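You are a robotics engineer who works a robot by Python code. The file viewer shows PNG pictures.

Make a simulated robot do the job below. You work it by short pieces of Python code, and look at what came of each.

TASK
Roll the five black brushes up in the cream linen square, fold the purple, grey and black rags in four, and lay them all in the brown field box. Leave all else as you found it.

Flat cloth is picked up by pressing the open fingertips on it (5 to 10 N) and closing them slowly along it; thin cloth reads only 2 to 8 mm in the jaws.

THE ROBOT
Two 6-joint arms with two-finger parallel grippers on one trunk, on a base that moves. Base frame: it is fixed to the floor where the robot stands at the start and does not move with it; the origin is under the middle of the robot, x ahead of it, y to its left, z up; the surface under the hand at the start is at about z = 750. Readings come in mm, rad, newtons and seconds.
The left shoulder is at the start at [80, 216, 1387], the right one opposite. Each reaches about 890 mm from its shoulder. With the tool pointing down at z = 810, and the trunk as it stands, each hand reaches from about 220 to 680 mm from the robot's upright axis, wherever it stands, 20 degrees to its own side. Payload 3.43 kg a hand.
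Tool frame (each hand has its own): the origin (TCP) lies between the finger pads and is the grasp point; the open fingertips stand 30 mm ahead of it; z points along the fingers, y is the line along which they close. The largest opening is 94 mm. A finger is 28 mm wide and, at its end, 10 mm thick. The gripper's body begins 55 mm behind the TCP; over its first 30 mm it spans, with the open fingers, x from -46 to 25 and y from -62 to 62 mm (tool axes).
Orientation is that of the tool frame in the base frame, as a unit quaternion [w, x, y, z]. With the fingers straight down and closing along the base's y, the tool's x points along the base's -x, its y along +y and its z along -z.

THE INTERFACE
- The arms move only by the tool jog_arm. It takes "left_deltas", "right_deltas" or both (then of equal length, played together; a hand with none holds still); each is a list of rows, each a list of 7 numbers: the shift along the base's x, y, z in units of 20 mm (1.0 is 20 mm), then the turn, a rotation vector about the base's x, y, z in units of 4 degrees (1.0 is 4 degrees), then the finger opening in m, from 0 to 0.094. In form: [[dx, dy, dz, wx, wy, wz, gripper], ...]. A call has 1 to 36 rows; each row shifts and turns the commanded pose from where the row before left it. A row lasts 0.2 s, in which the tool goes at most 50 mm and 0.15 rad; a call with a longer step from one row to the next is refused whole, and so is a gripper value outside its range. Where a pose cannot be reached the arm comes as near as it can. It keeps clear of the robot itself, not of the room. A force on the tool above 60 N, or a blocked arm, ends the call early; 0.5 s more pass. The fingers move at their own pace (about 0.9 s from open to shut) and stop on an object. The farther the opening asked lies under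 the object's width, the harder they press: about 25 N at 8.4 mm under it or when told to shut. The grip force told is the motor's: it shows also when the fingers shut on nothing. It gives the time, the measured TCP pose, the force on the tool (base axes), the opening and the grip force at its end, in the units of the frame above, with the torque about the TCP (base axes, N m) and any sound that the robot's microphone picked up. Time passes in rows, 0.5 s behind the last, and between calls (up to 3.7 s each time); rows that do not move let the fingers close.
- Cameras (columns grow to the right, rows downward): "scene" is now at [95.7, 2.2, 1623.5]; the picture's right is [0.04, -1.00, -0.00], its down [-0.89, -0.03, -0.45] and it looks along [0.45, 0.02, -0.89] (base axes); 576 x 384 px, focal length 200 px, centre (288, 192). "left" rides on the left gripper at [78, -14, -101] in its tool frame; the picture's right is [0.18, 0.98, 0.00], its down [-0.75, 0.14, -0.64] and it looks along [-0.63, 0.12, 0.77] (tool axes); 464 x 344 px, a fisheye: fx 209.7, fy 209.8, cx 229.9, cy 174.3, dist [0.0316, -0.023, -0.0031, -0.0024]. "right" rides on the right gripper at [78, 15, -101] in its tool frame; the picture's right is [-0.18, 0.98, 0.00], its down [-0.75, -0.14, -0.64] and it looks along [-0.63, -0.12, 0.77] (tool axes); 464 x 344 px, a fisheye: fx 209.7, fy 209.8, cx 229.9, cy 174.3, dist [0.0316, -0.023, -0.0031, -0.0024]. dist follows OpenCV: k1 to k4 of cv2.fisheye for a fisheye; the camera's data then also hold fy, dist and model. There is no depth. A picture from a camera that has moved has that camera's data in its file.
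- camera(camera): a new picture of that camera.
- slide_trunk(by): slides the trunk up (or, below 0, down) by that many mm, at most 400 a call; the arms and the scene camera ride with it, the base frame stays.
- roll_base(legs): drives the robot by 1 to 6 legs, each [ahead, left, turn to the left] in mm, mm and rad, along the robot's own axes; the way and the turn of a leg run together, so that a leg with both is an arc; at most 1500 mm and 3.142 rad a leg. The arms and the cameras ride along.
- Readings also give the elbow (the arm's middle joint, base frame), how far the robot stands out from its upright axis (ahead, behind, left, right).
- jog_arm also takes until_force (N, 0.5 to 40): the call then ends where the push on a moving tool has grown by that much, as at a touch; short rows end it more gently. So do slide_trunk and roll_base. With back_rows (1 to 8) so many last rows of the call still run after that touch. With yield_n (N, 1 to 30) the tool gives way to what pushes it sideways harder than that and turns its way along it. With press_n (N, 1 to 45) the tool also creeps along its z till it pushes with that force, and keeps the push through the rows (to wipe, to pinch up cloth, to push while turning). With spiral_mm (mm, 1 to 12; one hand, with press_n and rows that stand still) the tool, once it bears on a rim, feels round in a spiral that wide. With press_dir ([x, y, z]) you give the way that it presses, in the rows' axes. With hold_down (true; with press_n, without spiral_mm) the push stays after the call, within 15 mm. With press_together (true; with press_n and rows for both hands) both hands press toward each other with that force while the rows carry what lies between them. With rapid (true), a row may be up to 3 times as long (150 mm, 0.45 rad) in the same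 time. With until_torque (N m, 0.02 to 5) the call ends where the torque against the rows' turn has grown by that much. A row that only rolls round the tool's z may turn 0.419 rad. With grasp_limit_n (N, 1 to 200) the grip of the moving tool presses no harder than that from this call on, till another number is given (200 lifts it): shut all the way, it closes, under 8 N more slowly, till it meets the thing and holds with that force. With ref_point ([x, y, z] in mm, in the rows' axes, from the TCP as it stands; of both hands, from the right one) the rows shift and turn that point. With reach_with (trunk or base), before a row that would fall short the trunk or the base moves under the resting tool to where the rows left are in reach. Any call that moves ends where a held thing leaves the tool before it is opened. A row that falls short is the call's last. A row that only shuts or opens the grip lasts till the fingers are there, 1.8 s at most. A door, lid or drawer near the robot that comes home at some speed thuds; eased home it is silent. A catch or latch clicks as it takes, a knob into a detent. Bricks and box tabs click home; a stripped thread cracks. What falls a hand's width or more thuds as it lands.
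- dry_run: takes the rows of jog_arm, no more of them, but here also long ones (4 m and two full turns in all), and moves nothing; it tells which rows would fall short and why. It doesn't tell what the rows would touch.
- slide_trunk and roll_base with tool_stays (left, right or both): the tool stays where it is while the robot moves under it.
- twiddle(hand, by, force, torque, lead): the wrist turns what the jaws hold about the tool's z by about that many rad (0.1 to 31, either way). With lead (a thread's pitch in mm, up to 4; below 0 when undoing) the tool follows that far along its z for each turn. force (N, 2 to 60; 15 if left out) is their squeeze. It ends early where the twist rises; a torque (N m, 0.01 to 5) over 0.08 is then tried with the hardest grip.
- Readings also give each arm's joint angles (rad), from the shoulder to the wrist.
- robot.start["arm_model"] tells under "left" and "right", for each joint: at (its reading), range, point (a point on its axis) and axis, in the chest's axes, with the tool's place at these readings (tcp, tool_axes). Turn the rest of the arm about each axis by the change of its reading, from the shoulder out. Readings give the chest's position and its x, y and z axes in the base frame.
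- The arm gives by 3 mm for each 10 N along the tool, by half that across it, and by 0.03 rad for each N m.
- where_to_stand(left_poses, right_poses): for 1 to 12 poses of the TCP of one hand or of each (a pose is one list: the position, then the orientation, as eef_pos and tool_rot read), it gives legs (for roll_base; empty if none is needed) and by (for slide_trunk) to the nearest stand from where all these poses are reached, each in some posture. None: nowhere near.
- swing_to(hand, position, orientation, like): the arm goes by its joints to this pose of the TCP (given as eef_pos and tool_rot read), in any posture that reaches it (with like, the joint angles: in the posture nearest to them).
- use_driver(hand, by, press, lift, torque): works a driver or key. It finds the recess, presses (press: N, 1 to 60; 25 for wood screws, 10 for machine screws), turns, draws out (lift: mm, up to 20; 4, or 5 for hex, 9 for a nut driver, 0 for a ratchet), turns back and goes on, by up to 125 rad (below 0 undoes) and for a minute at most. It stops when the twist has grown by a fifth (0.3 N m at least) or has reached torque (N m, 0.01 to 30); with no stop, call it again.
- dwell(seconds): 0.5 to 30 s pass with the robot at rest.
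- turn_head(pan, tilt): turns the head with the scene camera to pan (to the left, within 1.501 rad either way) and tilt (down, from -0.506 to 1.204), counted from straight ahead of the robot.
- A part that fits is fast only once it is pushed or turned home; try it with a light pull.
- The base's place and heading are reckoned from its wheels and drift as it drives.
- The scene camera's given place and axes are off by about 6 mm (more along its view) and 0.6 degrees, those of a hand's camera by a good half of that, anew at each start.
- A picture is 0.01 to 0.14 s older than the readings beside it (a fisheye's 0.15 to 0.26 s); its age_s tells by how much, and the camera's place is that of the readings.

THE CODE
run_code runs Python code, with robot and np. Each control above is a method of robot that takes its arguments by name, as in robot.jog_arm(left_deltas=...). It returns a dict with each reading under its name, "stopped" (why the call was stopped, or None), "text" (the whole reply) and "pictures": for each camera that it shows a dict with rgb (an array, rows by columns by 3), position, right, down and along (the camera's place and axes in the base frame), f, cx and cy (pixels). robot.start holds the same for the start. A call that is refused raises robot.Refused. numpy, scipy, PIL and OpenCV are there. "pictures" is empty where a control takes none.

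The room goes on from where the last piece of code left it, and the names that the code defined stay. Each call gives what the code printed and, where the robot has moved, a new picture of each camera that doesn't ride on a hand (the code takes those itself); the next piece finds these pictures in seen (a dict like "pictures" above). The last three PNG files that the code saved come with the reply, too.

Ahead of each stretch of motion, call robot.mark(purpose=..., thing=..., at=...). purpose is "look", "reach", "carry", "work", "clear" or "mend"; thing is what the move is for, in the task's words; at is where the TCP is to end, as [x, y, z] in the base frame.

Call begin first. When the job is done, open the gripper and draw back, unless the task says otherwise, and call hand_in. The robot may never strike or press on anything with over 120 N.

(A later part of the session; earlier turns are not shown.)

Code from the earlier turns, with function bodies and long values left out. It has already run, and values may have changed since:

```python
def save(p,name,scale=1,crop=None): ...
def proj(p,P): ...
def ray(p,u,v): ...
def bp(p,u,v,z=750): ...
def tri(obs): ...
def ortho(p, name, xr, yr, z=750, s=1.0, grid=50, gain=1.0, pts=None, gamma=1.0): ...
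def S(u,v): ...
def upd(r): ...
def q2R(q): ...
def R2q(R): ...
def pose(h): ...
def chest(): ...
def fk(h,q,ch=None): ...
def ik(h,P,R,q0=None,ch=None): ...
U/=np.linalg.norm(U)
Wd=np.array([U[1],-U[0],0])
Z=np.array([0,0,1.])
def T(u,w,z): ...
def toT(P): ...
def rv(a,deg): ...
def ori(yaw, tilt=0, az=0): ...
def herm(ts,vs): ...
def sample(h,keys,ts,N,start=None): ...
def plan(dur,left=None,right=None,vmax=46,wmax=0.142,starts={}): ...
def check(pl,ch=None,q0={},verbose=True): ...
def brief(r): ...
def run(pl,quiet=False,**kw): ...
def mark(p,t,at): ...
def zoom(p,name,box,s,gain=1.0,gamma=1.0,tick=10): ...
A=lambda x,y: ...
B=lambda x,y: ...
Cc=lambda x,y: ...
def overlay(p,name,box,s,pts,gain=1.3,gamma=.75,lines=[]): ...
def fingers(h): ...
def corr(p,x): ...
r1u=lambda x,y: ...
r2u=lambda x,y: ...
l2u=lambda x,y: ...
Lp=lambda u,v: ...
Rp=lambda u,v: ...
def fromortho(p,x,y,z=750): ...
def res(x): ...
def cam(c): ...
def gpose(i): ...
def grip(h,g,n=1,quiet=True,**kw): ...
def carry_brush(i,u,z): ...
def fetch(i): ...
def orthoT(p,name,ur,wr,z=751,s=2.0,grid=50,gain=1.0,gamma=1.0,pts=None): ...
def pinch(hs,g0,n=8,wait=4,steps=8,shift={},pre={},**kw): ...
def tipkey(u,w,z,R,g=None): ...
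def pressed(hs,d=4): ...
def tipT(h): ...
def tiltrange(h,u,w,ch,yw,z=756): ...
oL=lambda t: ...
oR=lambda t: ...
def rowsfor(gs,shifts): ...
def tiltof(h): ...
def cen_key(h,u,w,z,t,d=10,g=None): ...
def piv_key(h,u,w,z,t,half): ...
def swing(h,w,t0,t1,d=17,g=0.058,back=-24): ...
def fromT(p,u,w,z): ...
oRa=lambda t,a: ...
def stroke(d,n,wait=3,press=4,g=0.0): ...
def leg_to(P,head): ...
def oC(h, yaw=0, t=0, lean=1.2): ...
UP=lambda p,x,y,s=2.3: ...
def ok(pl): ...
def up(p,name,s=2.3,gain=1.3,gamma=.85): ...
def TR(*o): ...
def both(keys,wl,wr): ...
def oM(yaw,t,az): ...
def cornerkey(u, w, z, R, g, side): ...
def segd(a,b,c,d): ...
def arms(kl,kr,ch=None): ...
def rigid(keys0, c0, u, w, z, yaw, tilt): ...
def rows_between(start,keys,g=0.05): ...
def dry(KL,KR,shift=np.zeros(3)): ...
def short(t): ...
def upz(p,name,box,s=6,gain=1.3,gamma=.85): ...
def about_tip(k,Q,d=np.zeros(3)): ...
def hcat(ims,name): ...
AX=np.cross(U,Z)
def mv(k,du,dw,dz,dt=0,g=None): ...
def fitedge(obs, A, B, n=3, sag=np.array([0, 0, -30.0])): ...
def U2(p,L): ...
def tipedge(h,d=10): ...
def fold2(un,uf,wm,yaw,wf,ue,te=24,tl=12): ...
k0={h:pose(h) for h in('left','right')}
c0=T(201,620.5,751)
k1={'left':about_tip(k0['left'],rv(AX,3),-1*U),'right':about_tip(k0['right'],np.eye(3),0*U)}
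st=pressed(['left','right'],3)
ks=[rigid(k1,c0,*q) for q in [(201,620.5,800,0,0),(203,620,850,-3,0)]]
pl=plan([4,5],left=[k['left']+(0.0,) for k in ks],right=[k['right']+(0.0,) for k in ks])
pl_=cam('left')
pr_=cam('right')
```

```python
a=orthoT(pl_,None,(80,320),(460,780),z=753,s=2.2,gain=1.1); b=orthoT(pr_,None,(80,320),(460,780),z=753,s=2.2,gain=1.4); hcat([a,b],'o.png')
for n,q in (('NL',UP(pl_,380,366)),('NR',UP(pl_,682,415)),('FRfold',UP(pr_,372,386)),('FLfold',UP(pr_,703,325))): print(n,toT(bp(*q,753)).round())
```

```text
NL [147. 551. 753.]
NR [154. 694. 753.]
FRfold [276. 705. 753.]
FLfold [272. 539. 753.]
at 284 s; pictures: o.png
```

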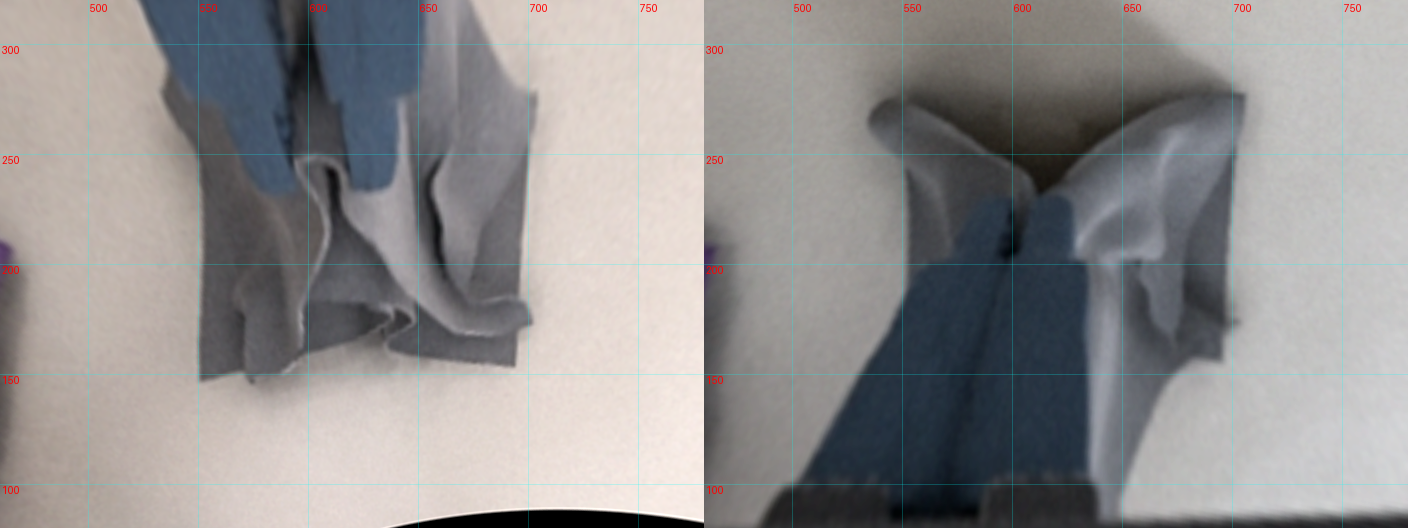

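```python
ks=[rigid(k1,c0,*q) for q in [(202,620.5,815,0,0),(201,620.5,783,0,0)]]
KL=[k['left']+(0.0,) for k in ks]; KR=[k['right']+(0.0,) for k in ks]
KL+=[mv(KL[-1],0,0,1,0,0.03),mv(KL[-1],-6,0,25,0,0.03),tipkey(150,585,840,oM(-35,10,-30),0.08),tipkey(205,545,835,oM(-88,0,0),0.08)]
KR+=[mv(KR[-1],0,0,1,0,0.03),mv(KR[-1],3,0,25,0,0.03),tipkey(262,668,840,oM(145,0,0),0.08),tipkey(222,712,835,oM(92,0,0),0.08)]
pl=plan([3,4,3,3,6,7],left=KL,right=KR); check(pl); ok(pl)
mark('mend','grey rag',KL[-1][0]); r=run(pl)
pl_=cam('left'); pr_=cam('right'); up(pl_,'l.png',gain=1.2); up(pr_,'r.png',gain=1.5); p=cam('scene')
a=orthoT(pl_,None,(80,320),(480,760),z=754,s=2,gain=1.2); b=orthoT(pr_,None,(80,320),(480,760),z=754,s=2,gain=1.4); c=orthoT(p,None,(80,320),(480,760),z=754,s=2,gain=1.3); hcat([a,c,b],'o.png')
```

```text
left rows 33 ikerr 0.0 shelf 126 elbow z 1003 maxdq 0.15 q5min 1.47 qend [-0.13  0.19  0.    1.65 -0.   -1.85 -1.4 ]
right rows 33 ikerr 0.0 shelf 67 elbow z 1042 maxdq 0.13 q5min 1.41 qend [-0.45  0.36  0.    1.41  0.   -1.77 -1.16]
every row is in reach
stopped=None t=290.7
 left T[204.4 544.8 866.5] F[-1.4, -0.8, -2.3] open 79.8 gf 0.1
 right T[222.5 712.2 867.3] F[0.6, -0.7, -0.7] open 80.5 gf 0.1
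at 291 s; pictures: scene, l.png, r.png, o.png
```

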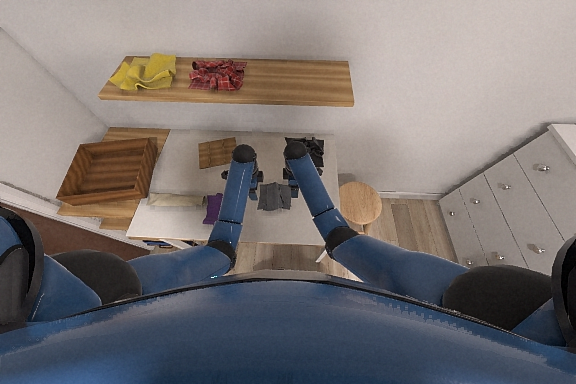

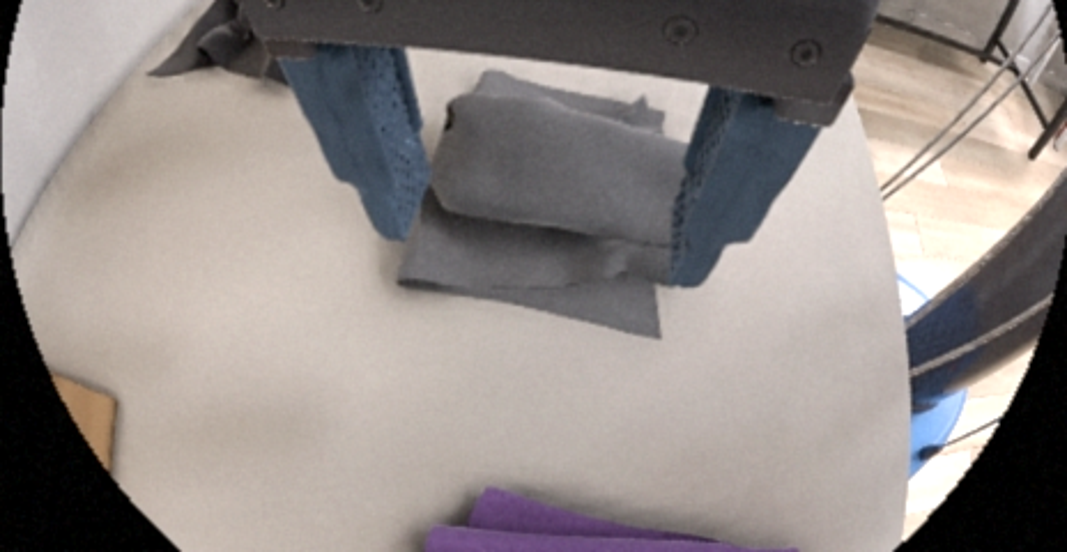

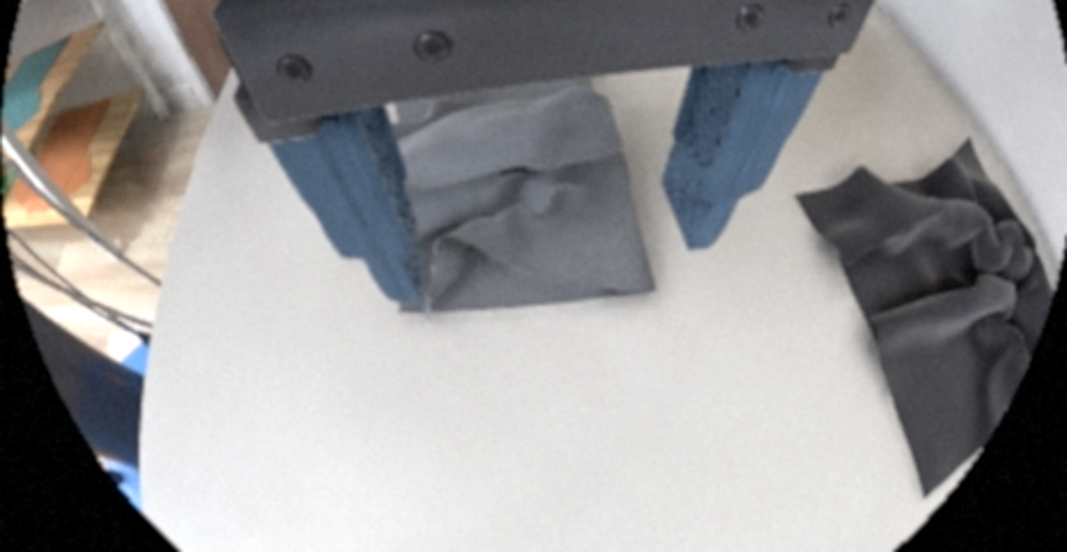

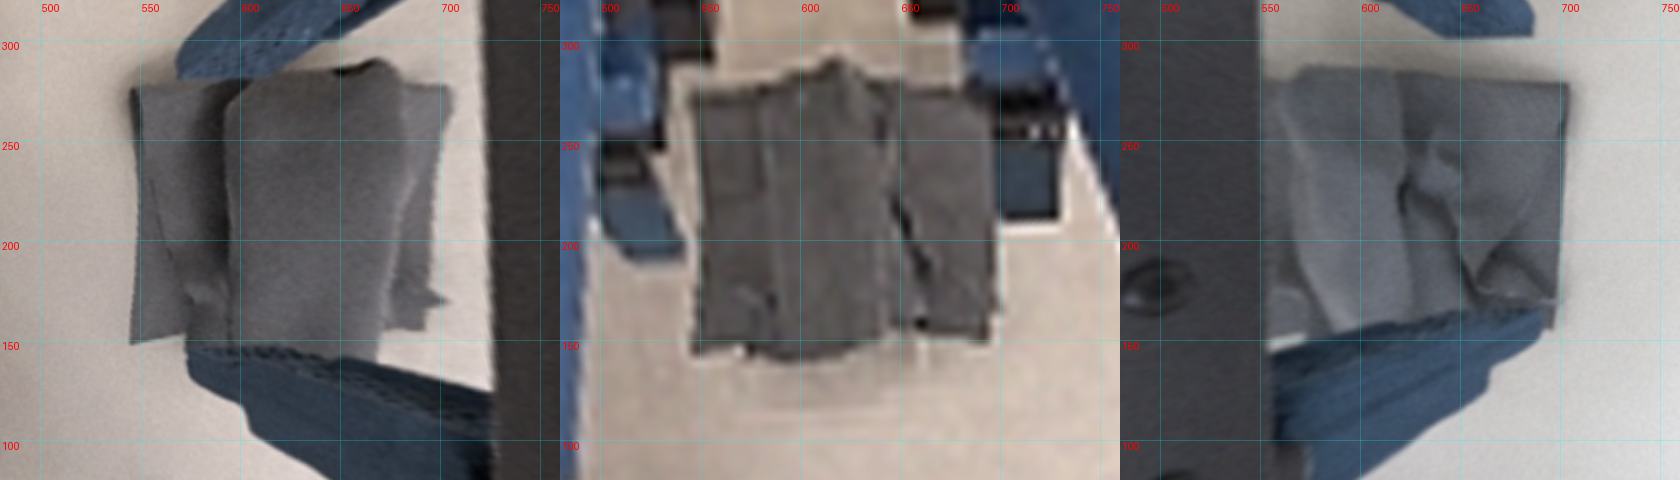

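```python
KL=[tipkey(223,560,790,oM(-90,0,0),0.07),tipkey(224,565,759,oM(-90,0,0),0.07)]
KR=[tipkey(218,690,790,oM(90,0,0),0.084),tipkey(217,684,759,oM(90,0,0),0.084)]
pl=plan([3,4],left=KL,right=KR); ok(pl)
mark('mend','grey rag',KL[-1][0]); r=run(pl,quiet=True)
pl_=cam('left'); pr_=cam('right'); up(pl_,'l.png',gain=1.2); up(pr_,'r.png',gain=1.5)
print(tipT('left'),tipT('right'))
```

```text
every row is in reach
[224.57662634 565.1784205  758.70101941] [217.29817156 683.93702366 759.70078001]
at 292 s; pictures: scene, l.png, r.png
```

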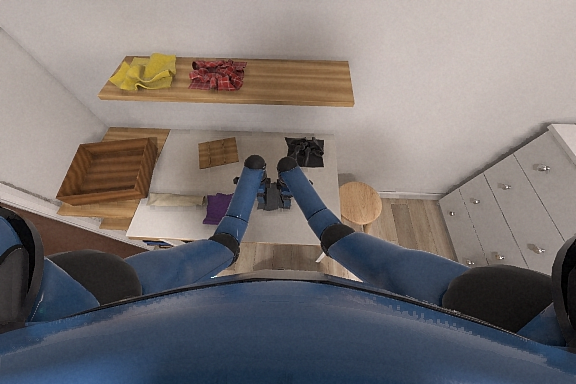

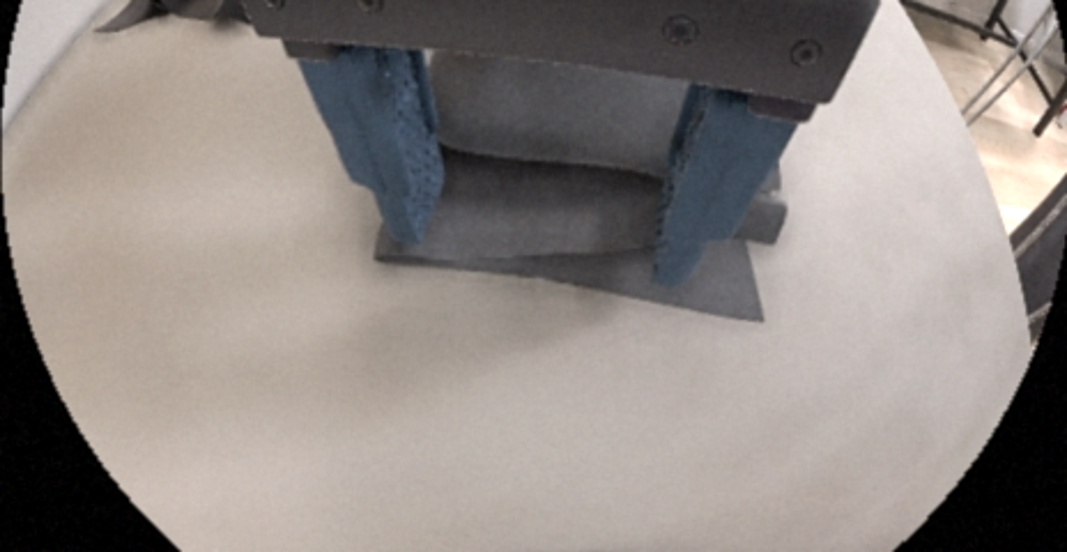

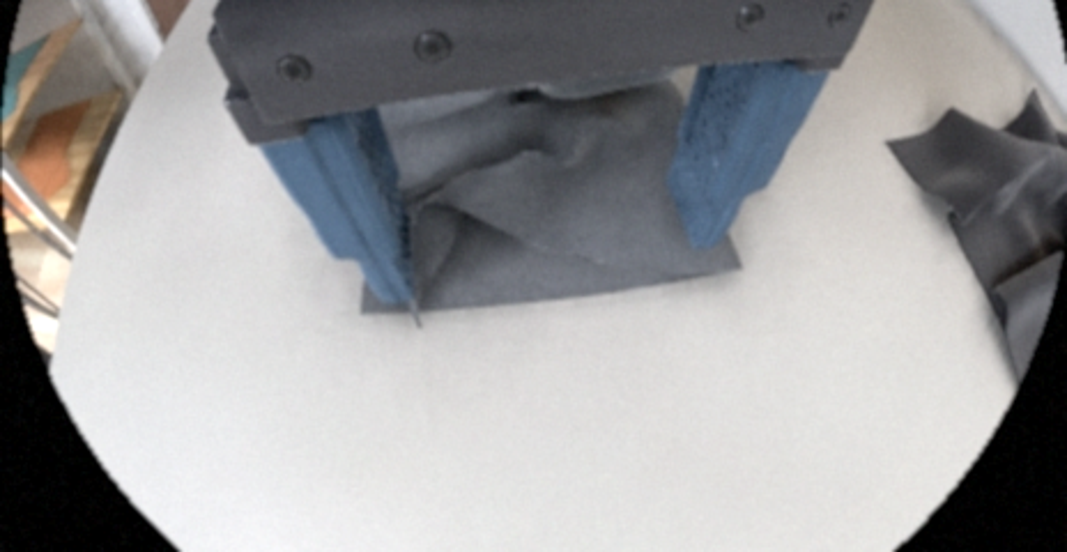

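```python
n=12; w_=np.diff((1-np.cos(np.linspace(0,np.pi,n+1)))/2)
def slide(d,g): return rowsfor([g]*(n+4),[-3*Z]+[np.zeros(3)]*3+[d*x for x in w_])
mark('mend','grey rag',pose('left')[0]-58*Wd-20*U-6*Z)
r=upd(robot.jog_arm(left_deltas=slide(-58*Wd-20*U,0.07),right_deltas=slide(84*Wd-20*U,0.084),press_n=5)); brief(r)
pl_=cam('left'); pr_=cam('right'); up(pl_,'l.png',gain=1.2); up(pr_,'r.png',gain=1.5); p=cam('scene')
a=orthoT(pl_,None,(80,320),(460,820),z=754,s=1.5,gain=1.2); b=orthoT(pr_,None,(80,320),(460,820),z=754,s=1.5,gain=1.4); c=orthoT(p,None,(80,320),(460,820),z=754,s=1.5,gain=1.3); hcat([a,c,b],'o.png')
```

```text
stopped=None t=295.9
 left T[204.8 508.4 782.4] F[2.5, -1.3, 6.6] open 69.7 gf 0.1
 right T[197.4 767.2 783.2] F[1.4, 2.1, 8.1] open 84.4 gf 0.0
at 296 s; pictures: scene, l.png, r.png, o.png
```

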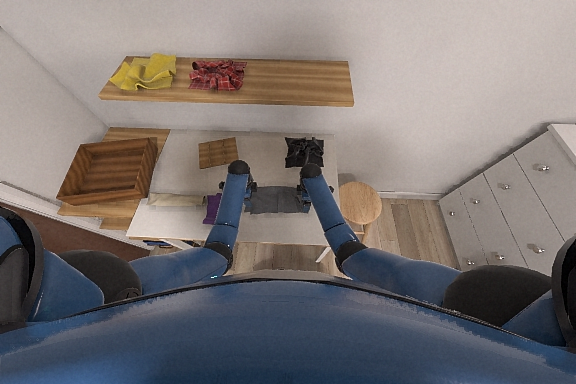

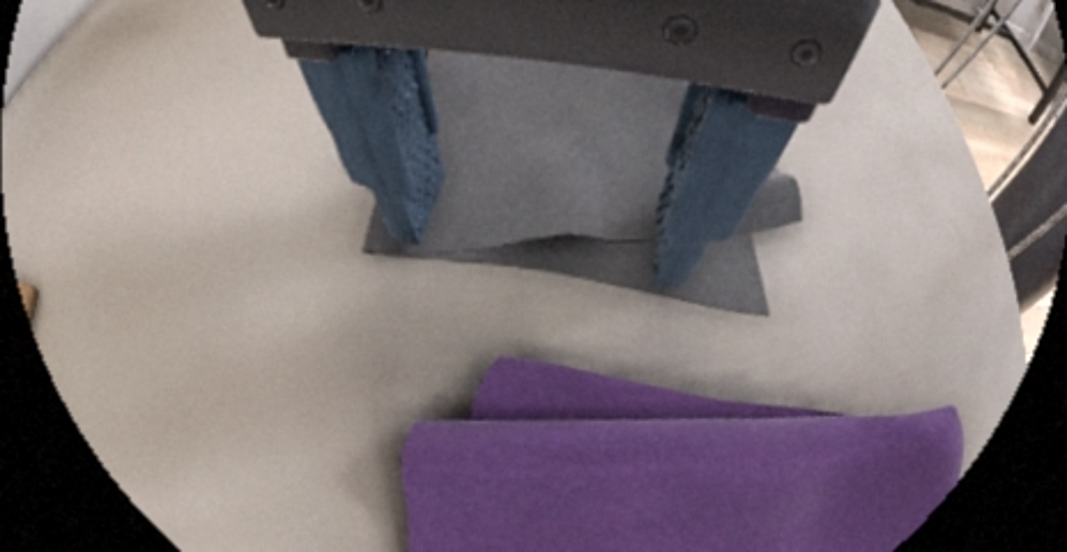

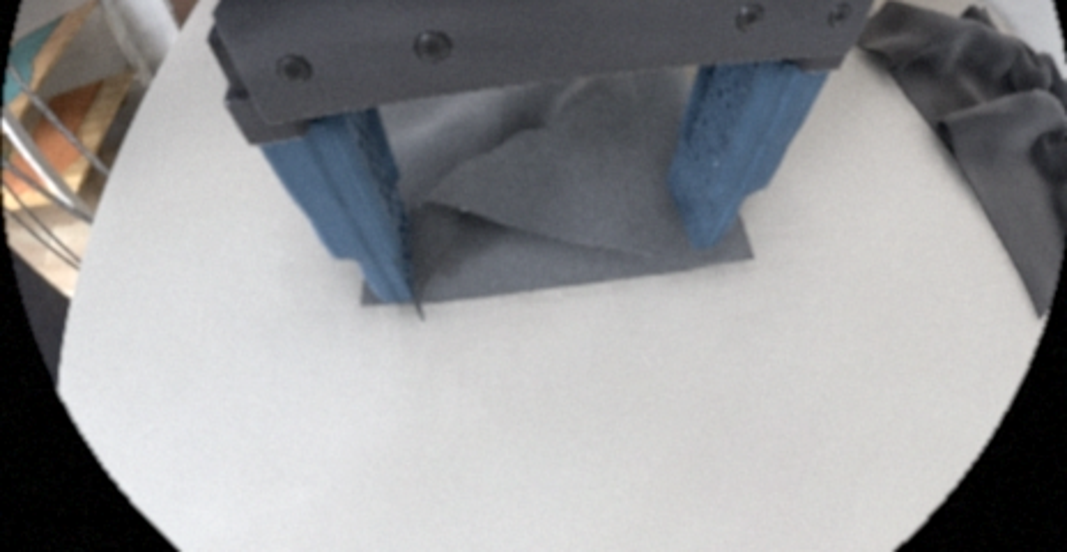

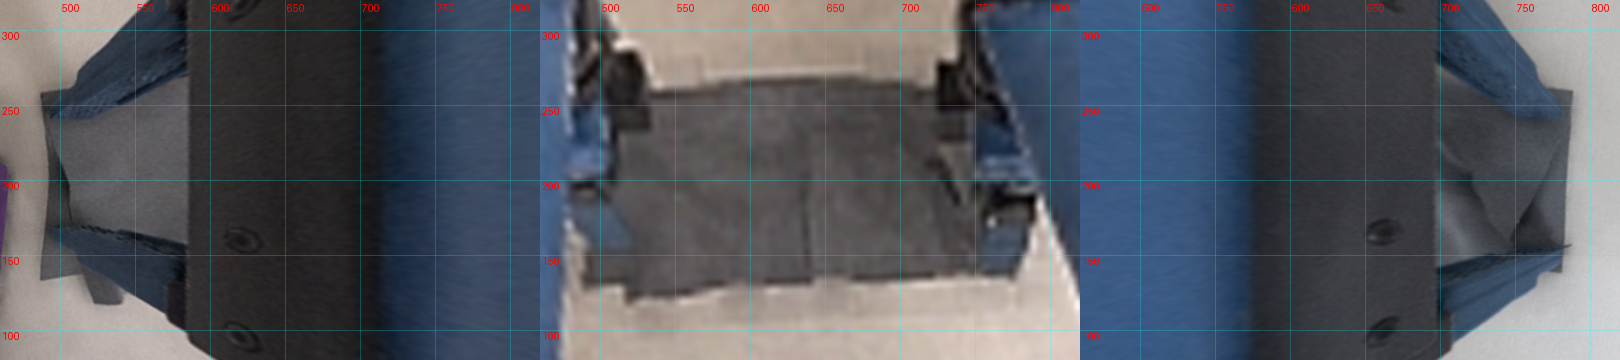

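```python
st=pressed(['left','right'],3)
KL=[tipkey(204,508,785,oM(-90,0,0),.07),cornerkey(150,545,812,oM(-45,8,-20),.07,1),cornerkey(128,622,792,oM(0,15,2),.07,1),cornerkey(141,638,760,oM(2,13,2),.07,1)]
KR=[tipkey(197,767,785,oM(90,0,0),.07),tipkey(235,745,812,oM(125,2,0),.07), tipkey(263,662,797,oM(174,0,4),.07),tipkey(257,634,764,oM(182,0,2),.07)]
pl=plan([2.5,6,8,5],left=KL,right=KR,starts=st); check(pl); ok(pl)
mark('mend','grey rag',KL[-1][0]); r=run(pl)
pl_=cam('left'); pr_=cam('right'); up(pl_,'l.png'); up(pr_,'r.png',gain=1.5); orthoT(pl_,'o.png',(80,280),(470,810),z=754,s=3,gain=1.2)
print(tipT('left'),tipT('right'))
```

```text
left rows 27 ikerr 0.0 shelf 147 elbow z 1004 maxdq 0.16 q5min 1.45 qend [-0.44 -0.02  0.    1.66 -0.1  -1.45  0.48]
right rows 27 ikerr 0.0 shelf 91 elbow z 1024 maxdq 0.1 q5min 1.36 qend [-0.55  0.65  0.    0.71  0.   -1.36 -2.63]
every row is in reach
stopped=None t=301.8
 left T[146.8 635.9 791.5] F[1.0, 0.5, 1.1] open 69.7 gf 0.1
 right T[257.  634.7 794.2] F[-0.5, -2.0, -1.1] open 69.5 gf 0.0
[153.65795493 635.9452435  762.28578436] [256.95179893 634.58951632 764.20024021]
at 302 s; pictures: scene, l.png, r.png, o.png
```

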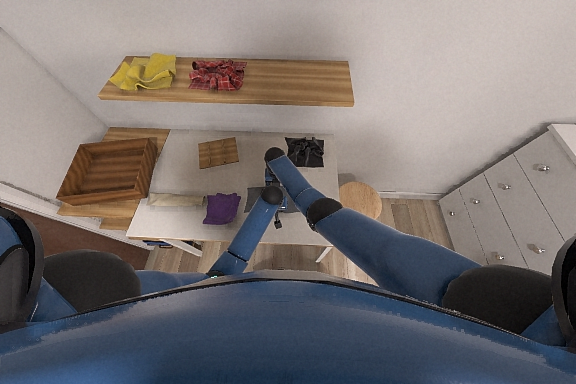

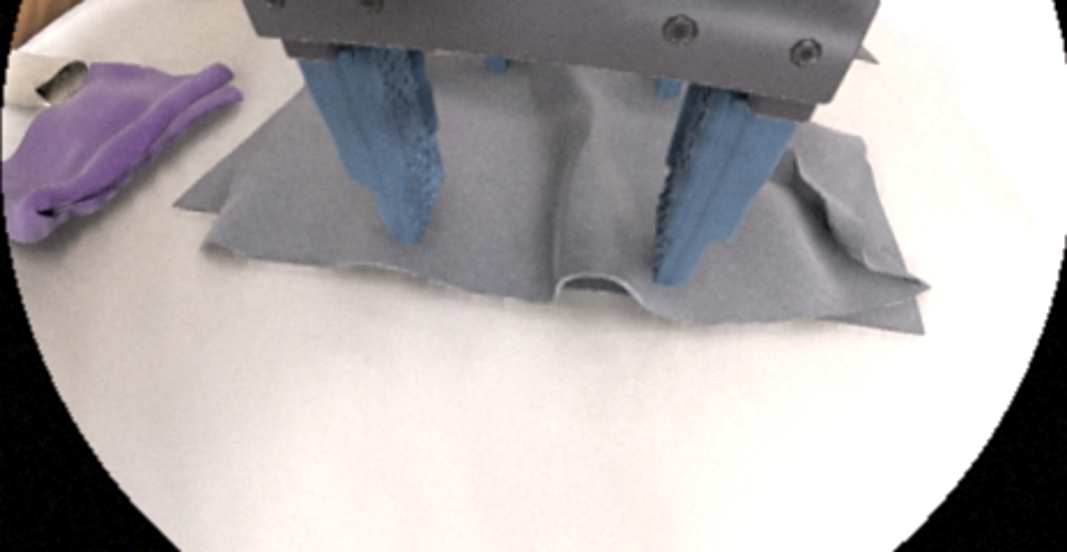

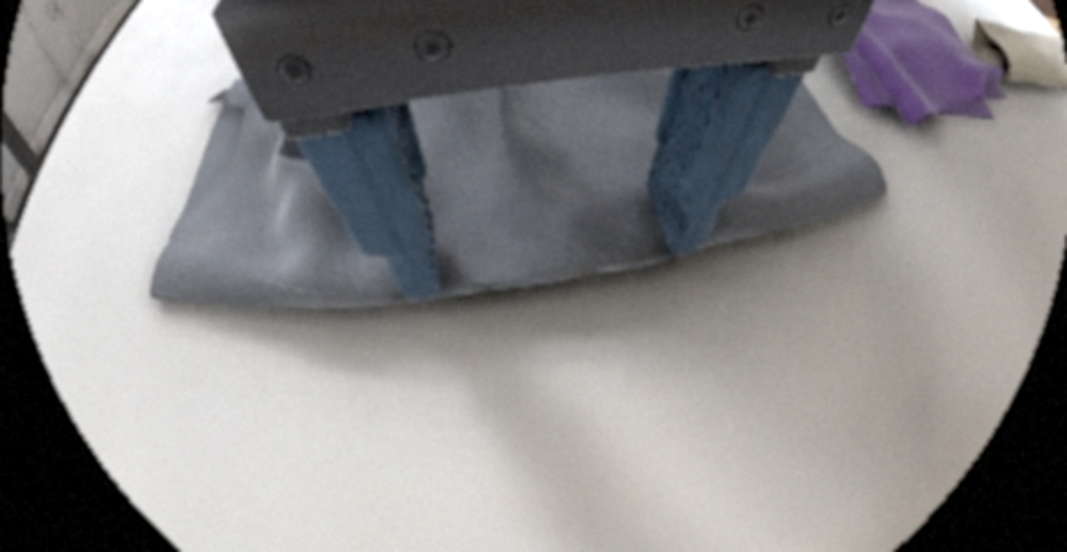

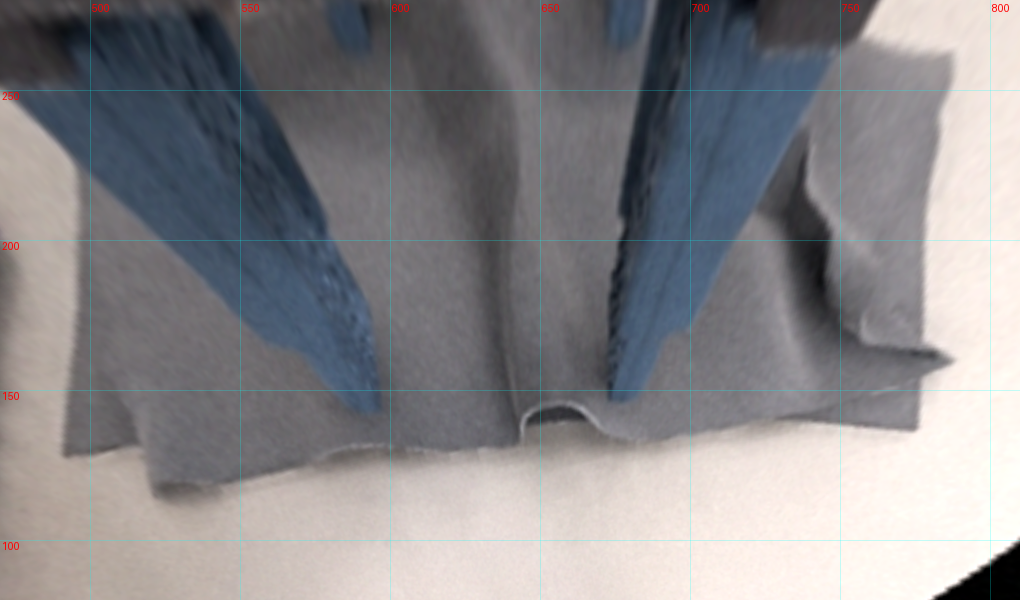

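```python
kl=mv(pose('left'),5,0,-7,0); kr=mv(pose('right'),4,0,-10,0)
print(short(dry([kl],[kr])))
mark('work','grey rag',kl[0])
r=pinch(['left','right'],0.07,n=8,wait=5,steps=10,pre={'right':4*U-7*Z,'left':5*U-4*Z})
pl_=cam('left'); pr_=cam('right'); up(pl_,'l.png'); up(pr_,'r.png',gain=1.5); upz(pl_,'o.png',(170,60,300,150),7)
print(tipT('left'),tipT('right'))
```

```text
every row is in reach
stopped=None t=311.5
 left T[154.6 637.  784.7] F[-0.2, -0.3, 8.2] open 11.3 gf 25.0
 right T[262.  633.7 783. ] F[-0.9, 0.7, 7.9] open 8.5 gf 6.5
[161.43727188 636.95459501 755.49942565] [262.07255626 633.50331453 753.00077928]
at 312 s; pictures: scene, l.png, r.png, o.png
```

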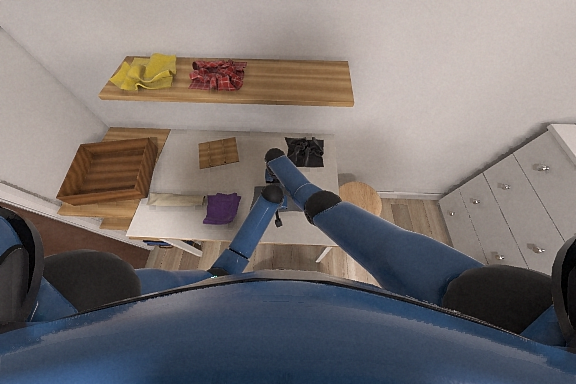

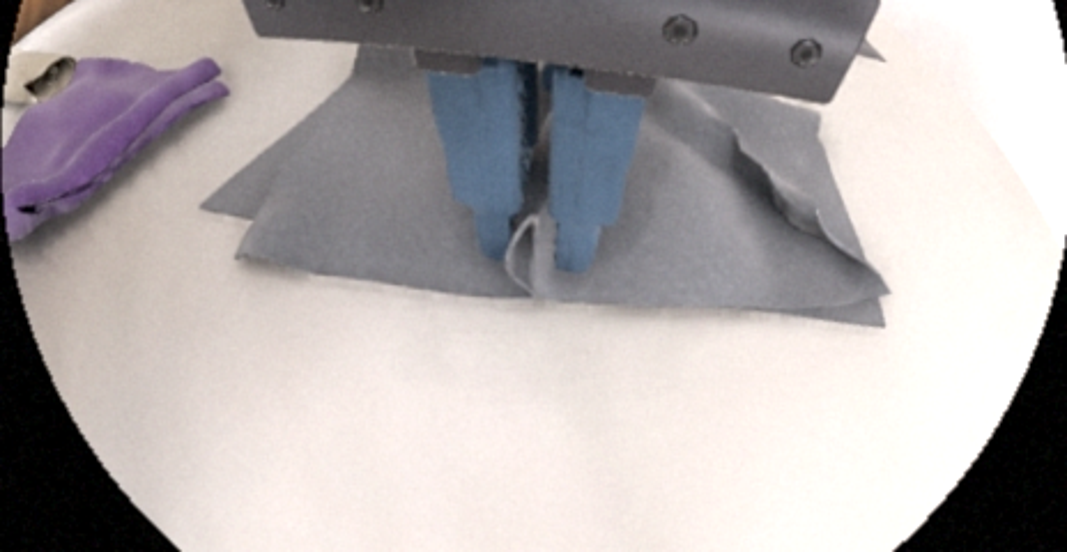

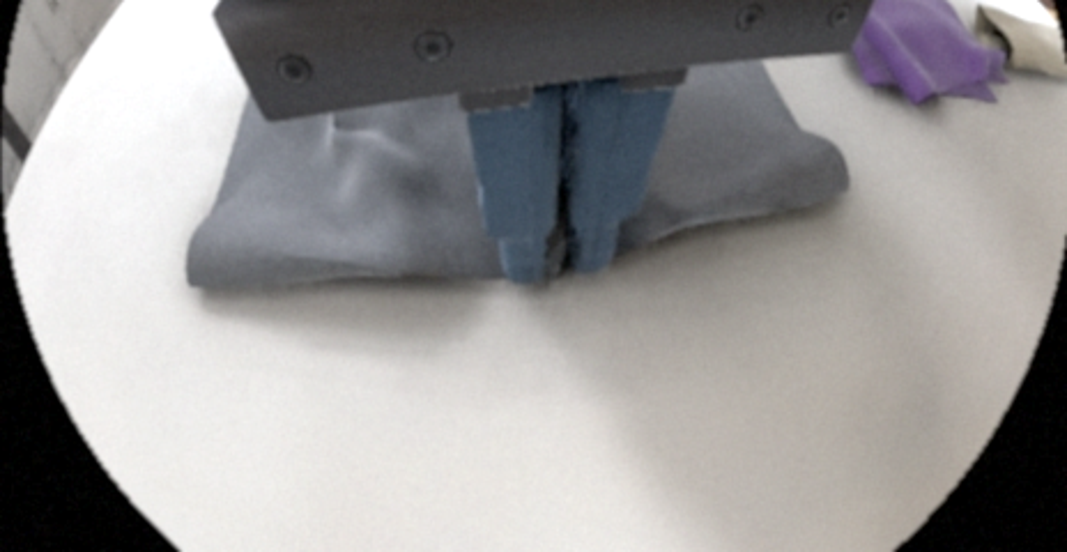

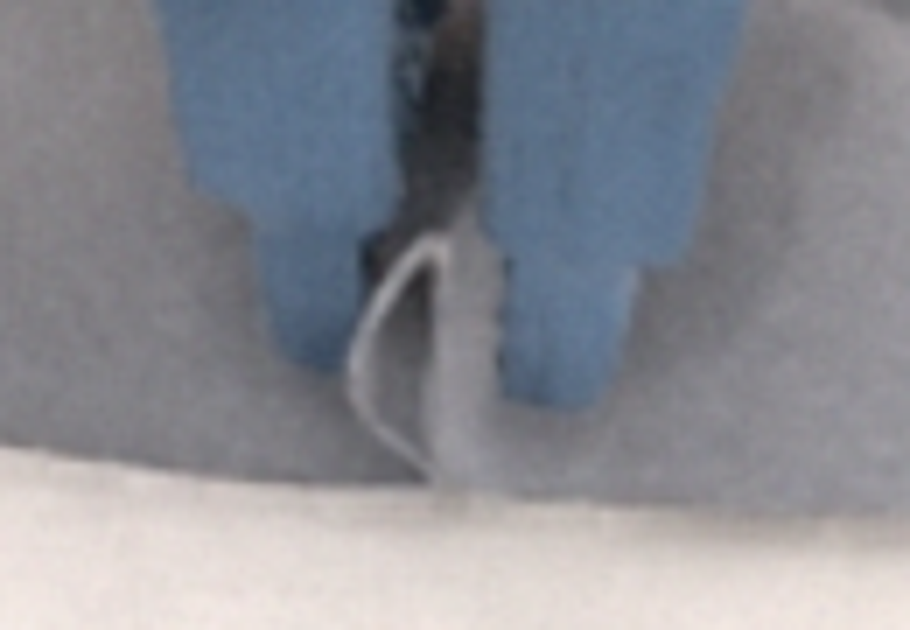

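```python
k0={h:pose(h) for h in('left','right')}
c0=T(205,635,751)
k1={'left':about_tip(k0['left'],rv(AX,3),-1.5*U),'right':about_tip(k0['right'],np.eye(3),0*U)}
st=pressed(['left','right'],3)
ks=[rigid(k1,c0,*q) for q in [(205,635,755,0,0),(205,635,767,0,0),(205,635,768,0,0)]]
pl=plan([3,3,2],left=[k['left']+(0.0,) for k in ks],right=[k['right']+(0.0,) for k in ks],starts=st); ok(pl)
mark('work','grey rag',ks[-1]['left'][0]); r=run(pl)
pl_=cam('left'); pr_=cam('right'); up(pl_,'l.png'); upz(pr_,'r.png',(180,60,310,150),7,gain=1.5); upz(pl_,'o.png',(170,60,300,150),7)
```

```text
every row is in reach
stopped=None t=313.2
 left T[151.1 636.1 799.8] F[0.6, 0.4, -3.1] open 10.6 gf 24.7
 right T[260.7 634.9 798.6] F[0.7, -0.1, -2.4] open 6.2 gf 24.5
at 313 s; pictures: scene, l.png, r.png, o.png
```

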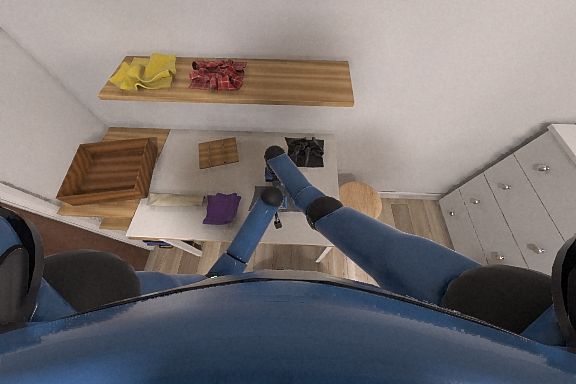

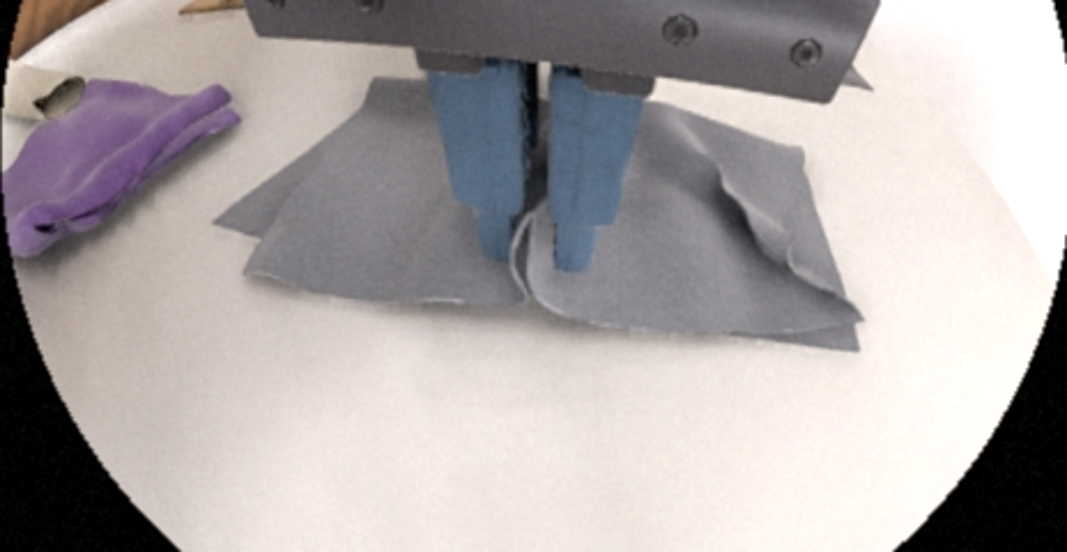

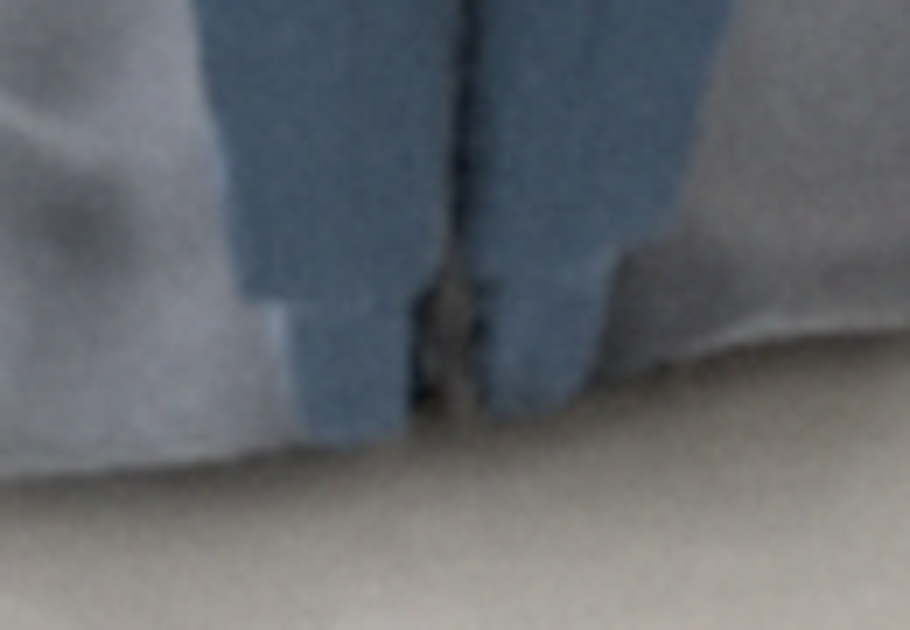

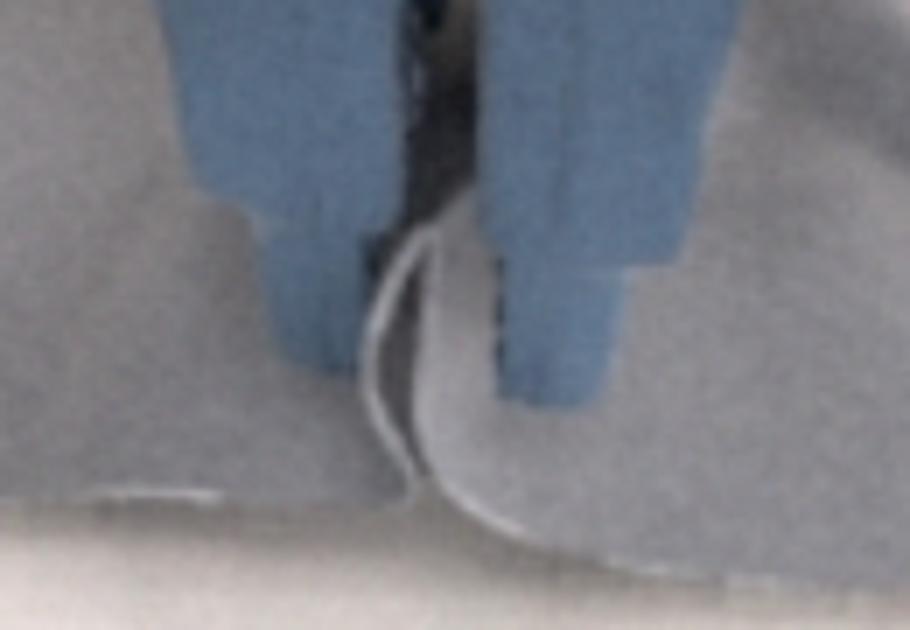

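```python
ks=[rigid(k1,c0,*q) for q in [(205,635,797,0,0)]]
pl=plan([4],left=[k['left']+(0.0,) for k in ks],right=[k['right']+(0.0,) for k in ks]); ok(pl)
mark('work','grey rag',ks[-1]['left'][0]); r=run(pl)
pl_=cam('left'); pr_=cam('right'); up(pl_,'l.png'); up(pr_,'r.png',gain=1.5); upz(pl_,'o.png',(170,70,300,180),7)
```

```text
every row is in reach
stopped=None t=314.4
 left T[152.5 637.3 830.4] F[0.3, 0.6, -1.5] open 10.6 gf 24.4
 right T[262.2 633.6 828.8] F[-2.2, -0.1, -2.6] open 6.2 gf 24.8
at 314 s; pictures: scene, l.png, r.png, o.png
```

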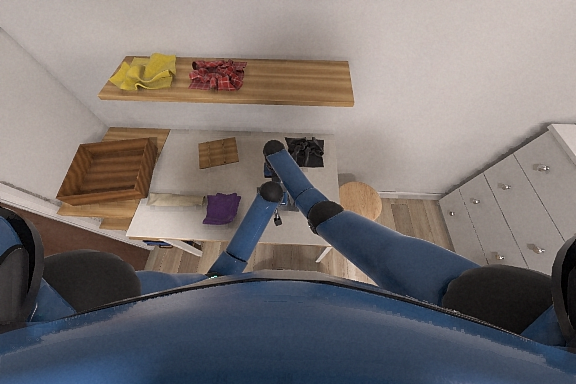

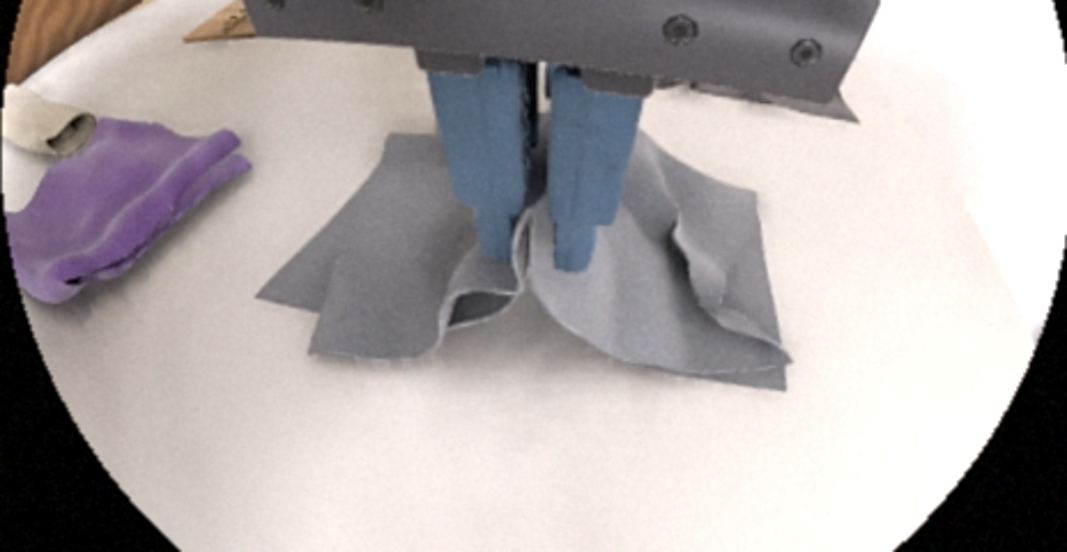

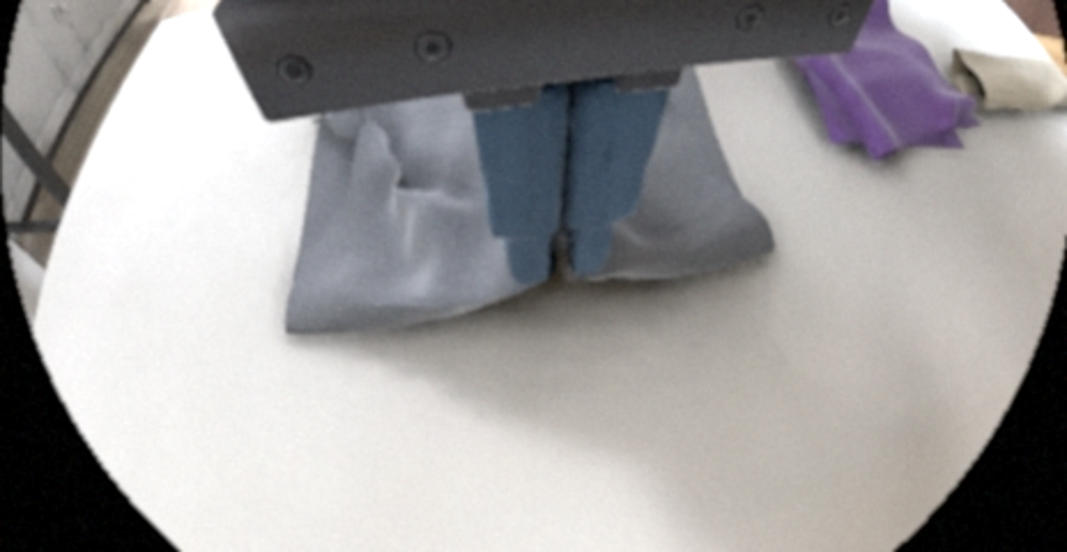

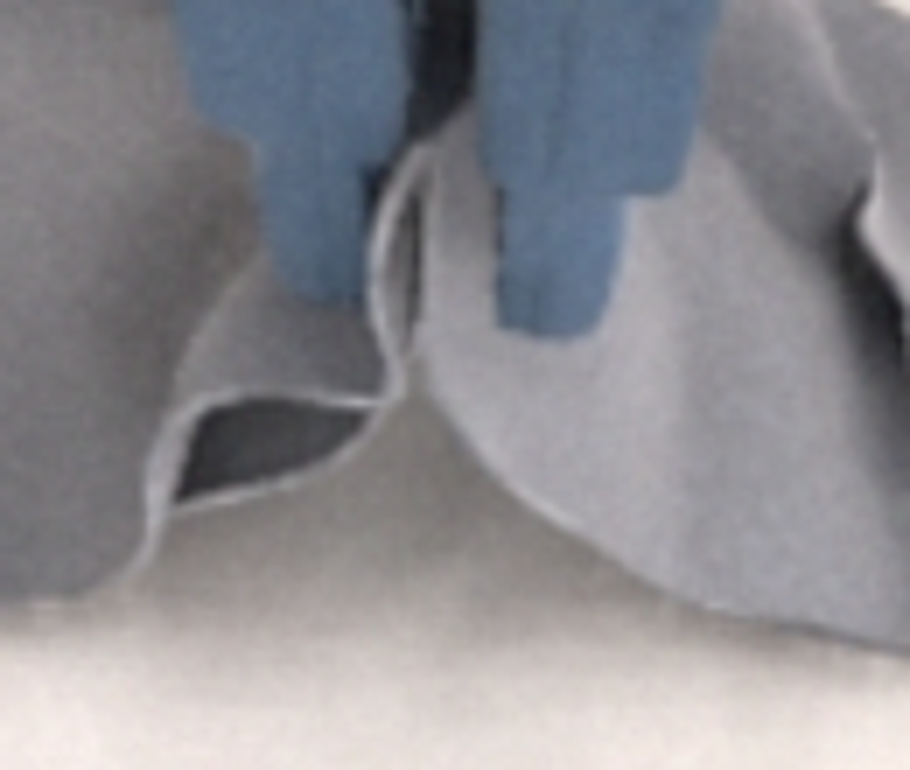

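```python
wf=558
path=[(207,634,845,-2,0),(220,626,888,-14,0),(252,596,907,-50,2),(282,566,908,-83,6),(290,wf,905,-92,10)]
ks=[rigid(k1,c0,*q) for q in path]
pl=plan([4,4,7,7,3],left=[k['left']+(0.0,) for k in ks],right=[k['right']+(0.0,) for k in ks]); check(pl); ok(pl)
mark('work','grey rag',ks[-1]['left'][0]); r=run(pl)
pl_=cam('left'); pr_=cam('right'); upz(pl_,'l.png',(170,50,330,230),5); upz(pr_,'r.png',(150,30,310,200),5,gain=1.5); p=cam('scene'); zoom(p,'s.png',(170,110,350,240),5,gain=1.2)
print(tipT('left'),tipT('right'))
```

```text
left rows 25 ikerr 0.0 shelf 71 elbow z 1004 maxdq 0.13 q5min 1.51 qend [ 0.09  0.35  0.    1.62  0.31 -1.83 -1.58]
right rows 25 ikerr 0.0 shelf 43 elbow z 1089 maxdq 0.1 q5min 1.49 qend [-0.59  0.6   0.    1.23 -0.1  -1.69 -1.  ]
every row is in reach
stopped=None t=319.9
 left T[283.4 505.6 938.3] F[-0.8, -1.3, -1.5] open 6.4 gf 14.1
 right T[284.1 614.7 936.5] F[1.9, -1.0, 0.5] open 6.0 gf 24.6
[288.21808232 514.01172545 909.90933994] [289.57711704 614.7652068  907.00261171]
at 320 s; pictures: scene, l.png, r.png, s.png
```

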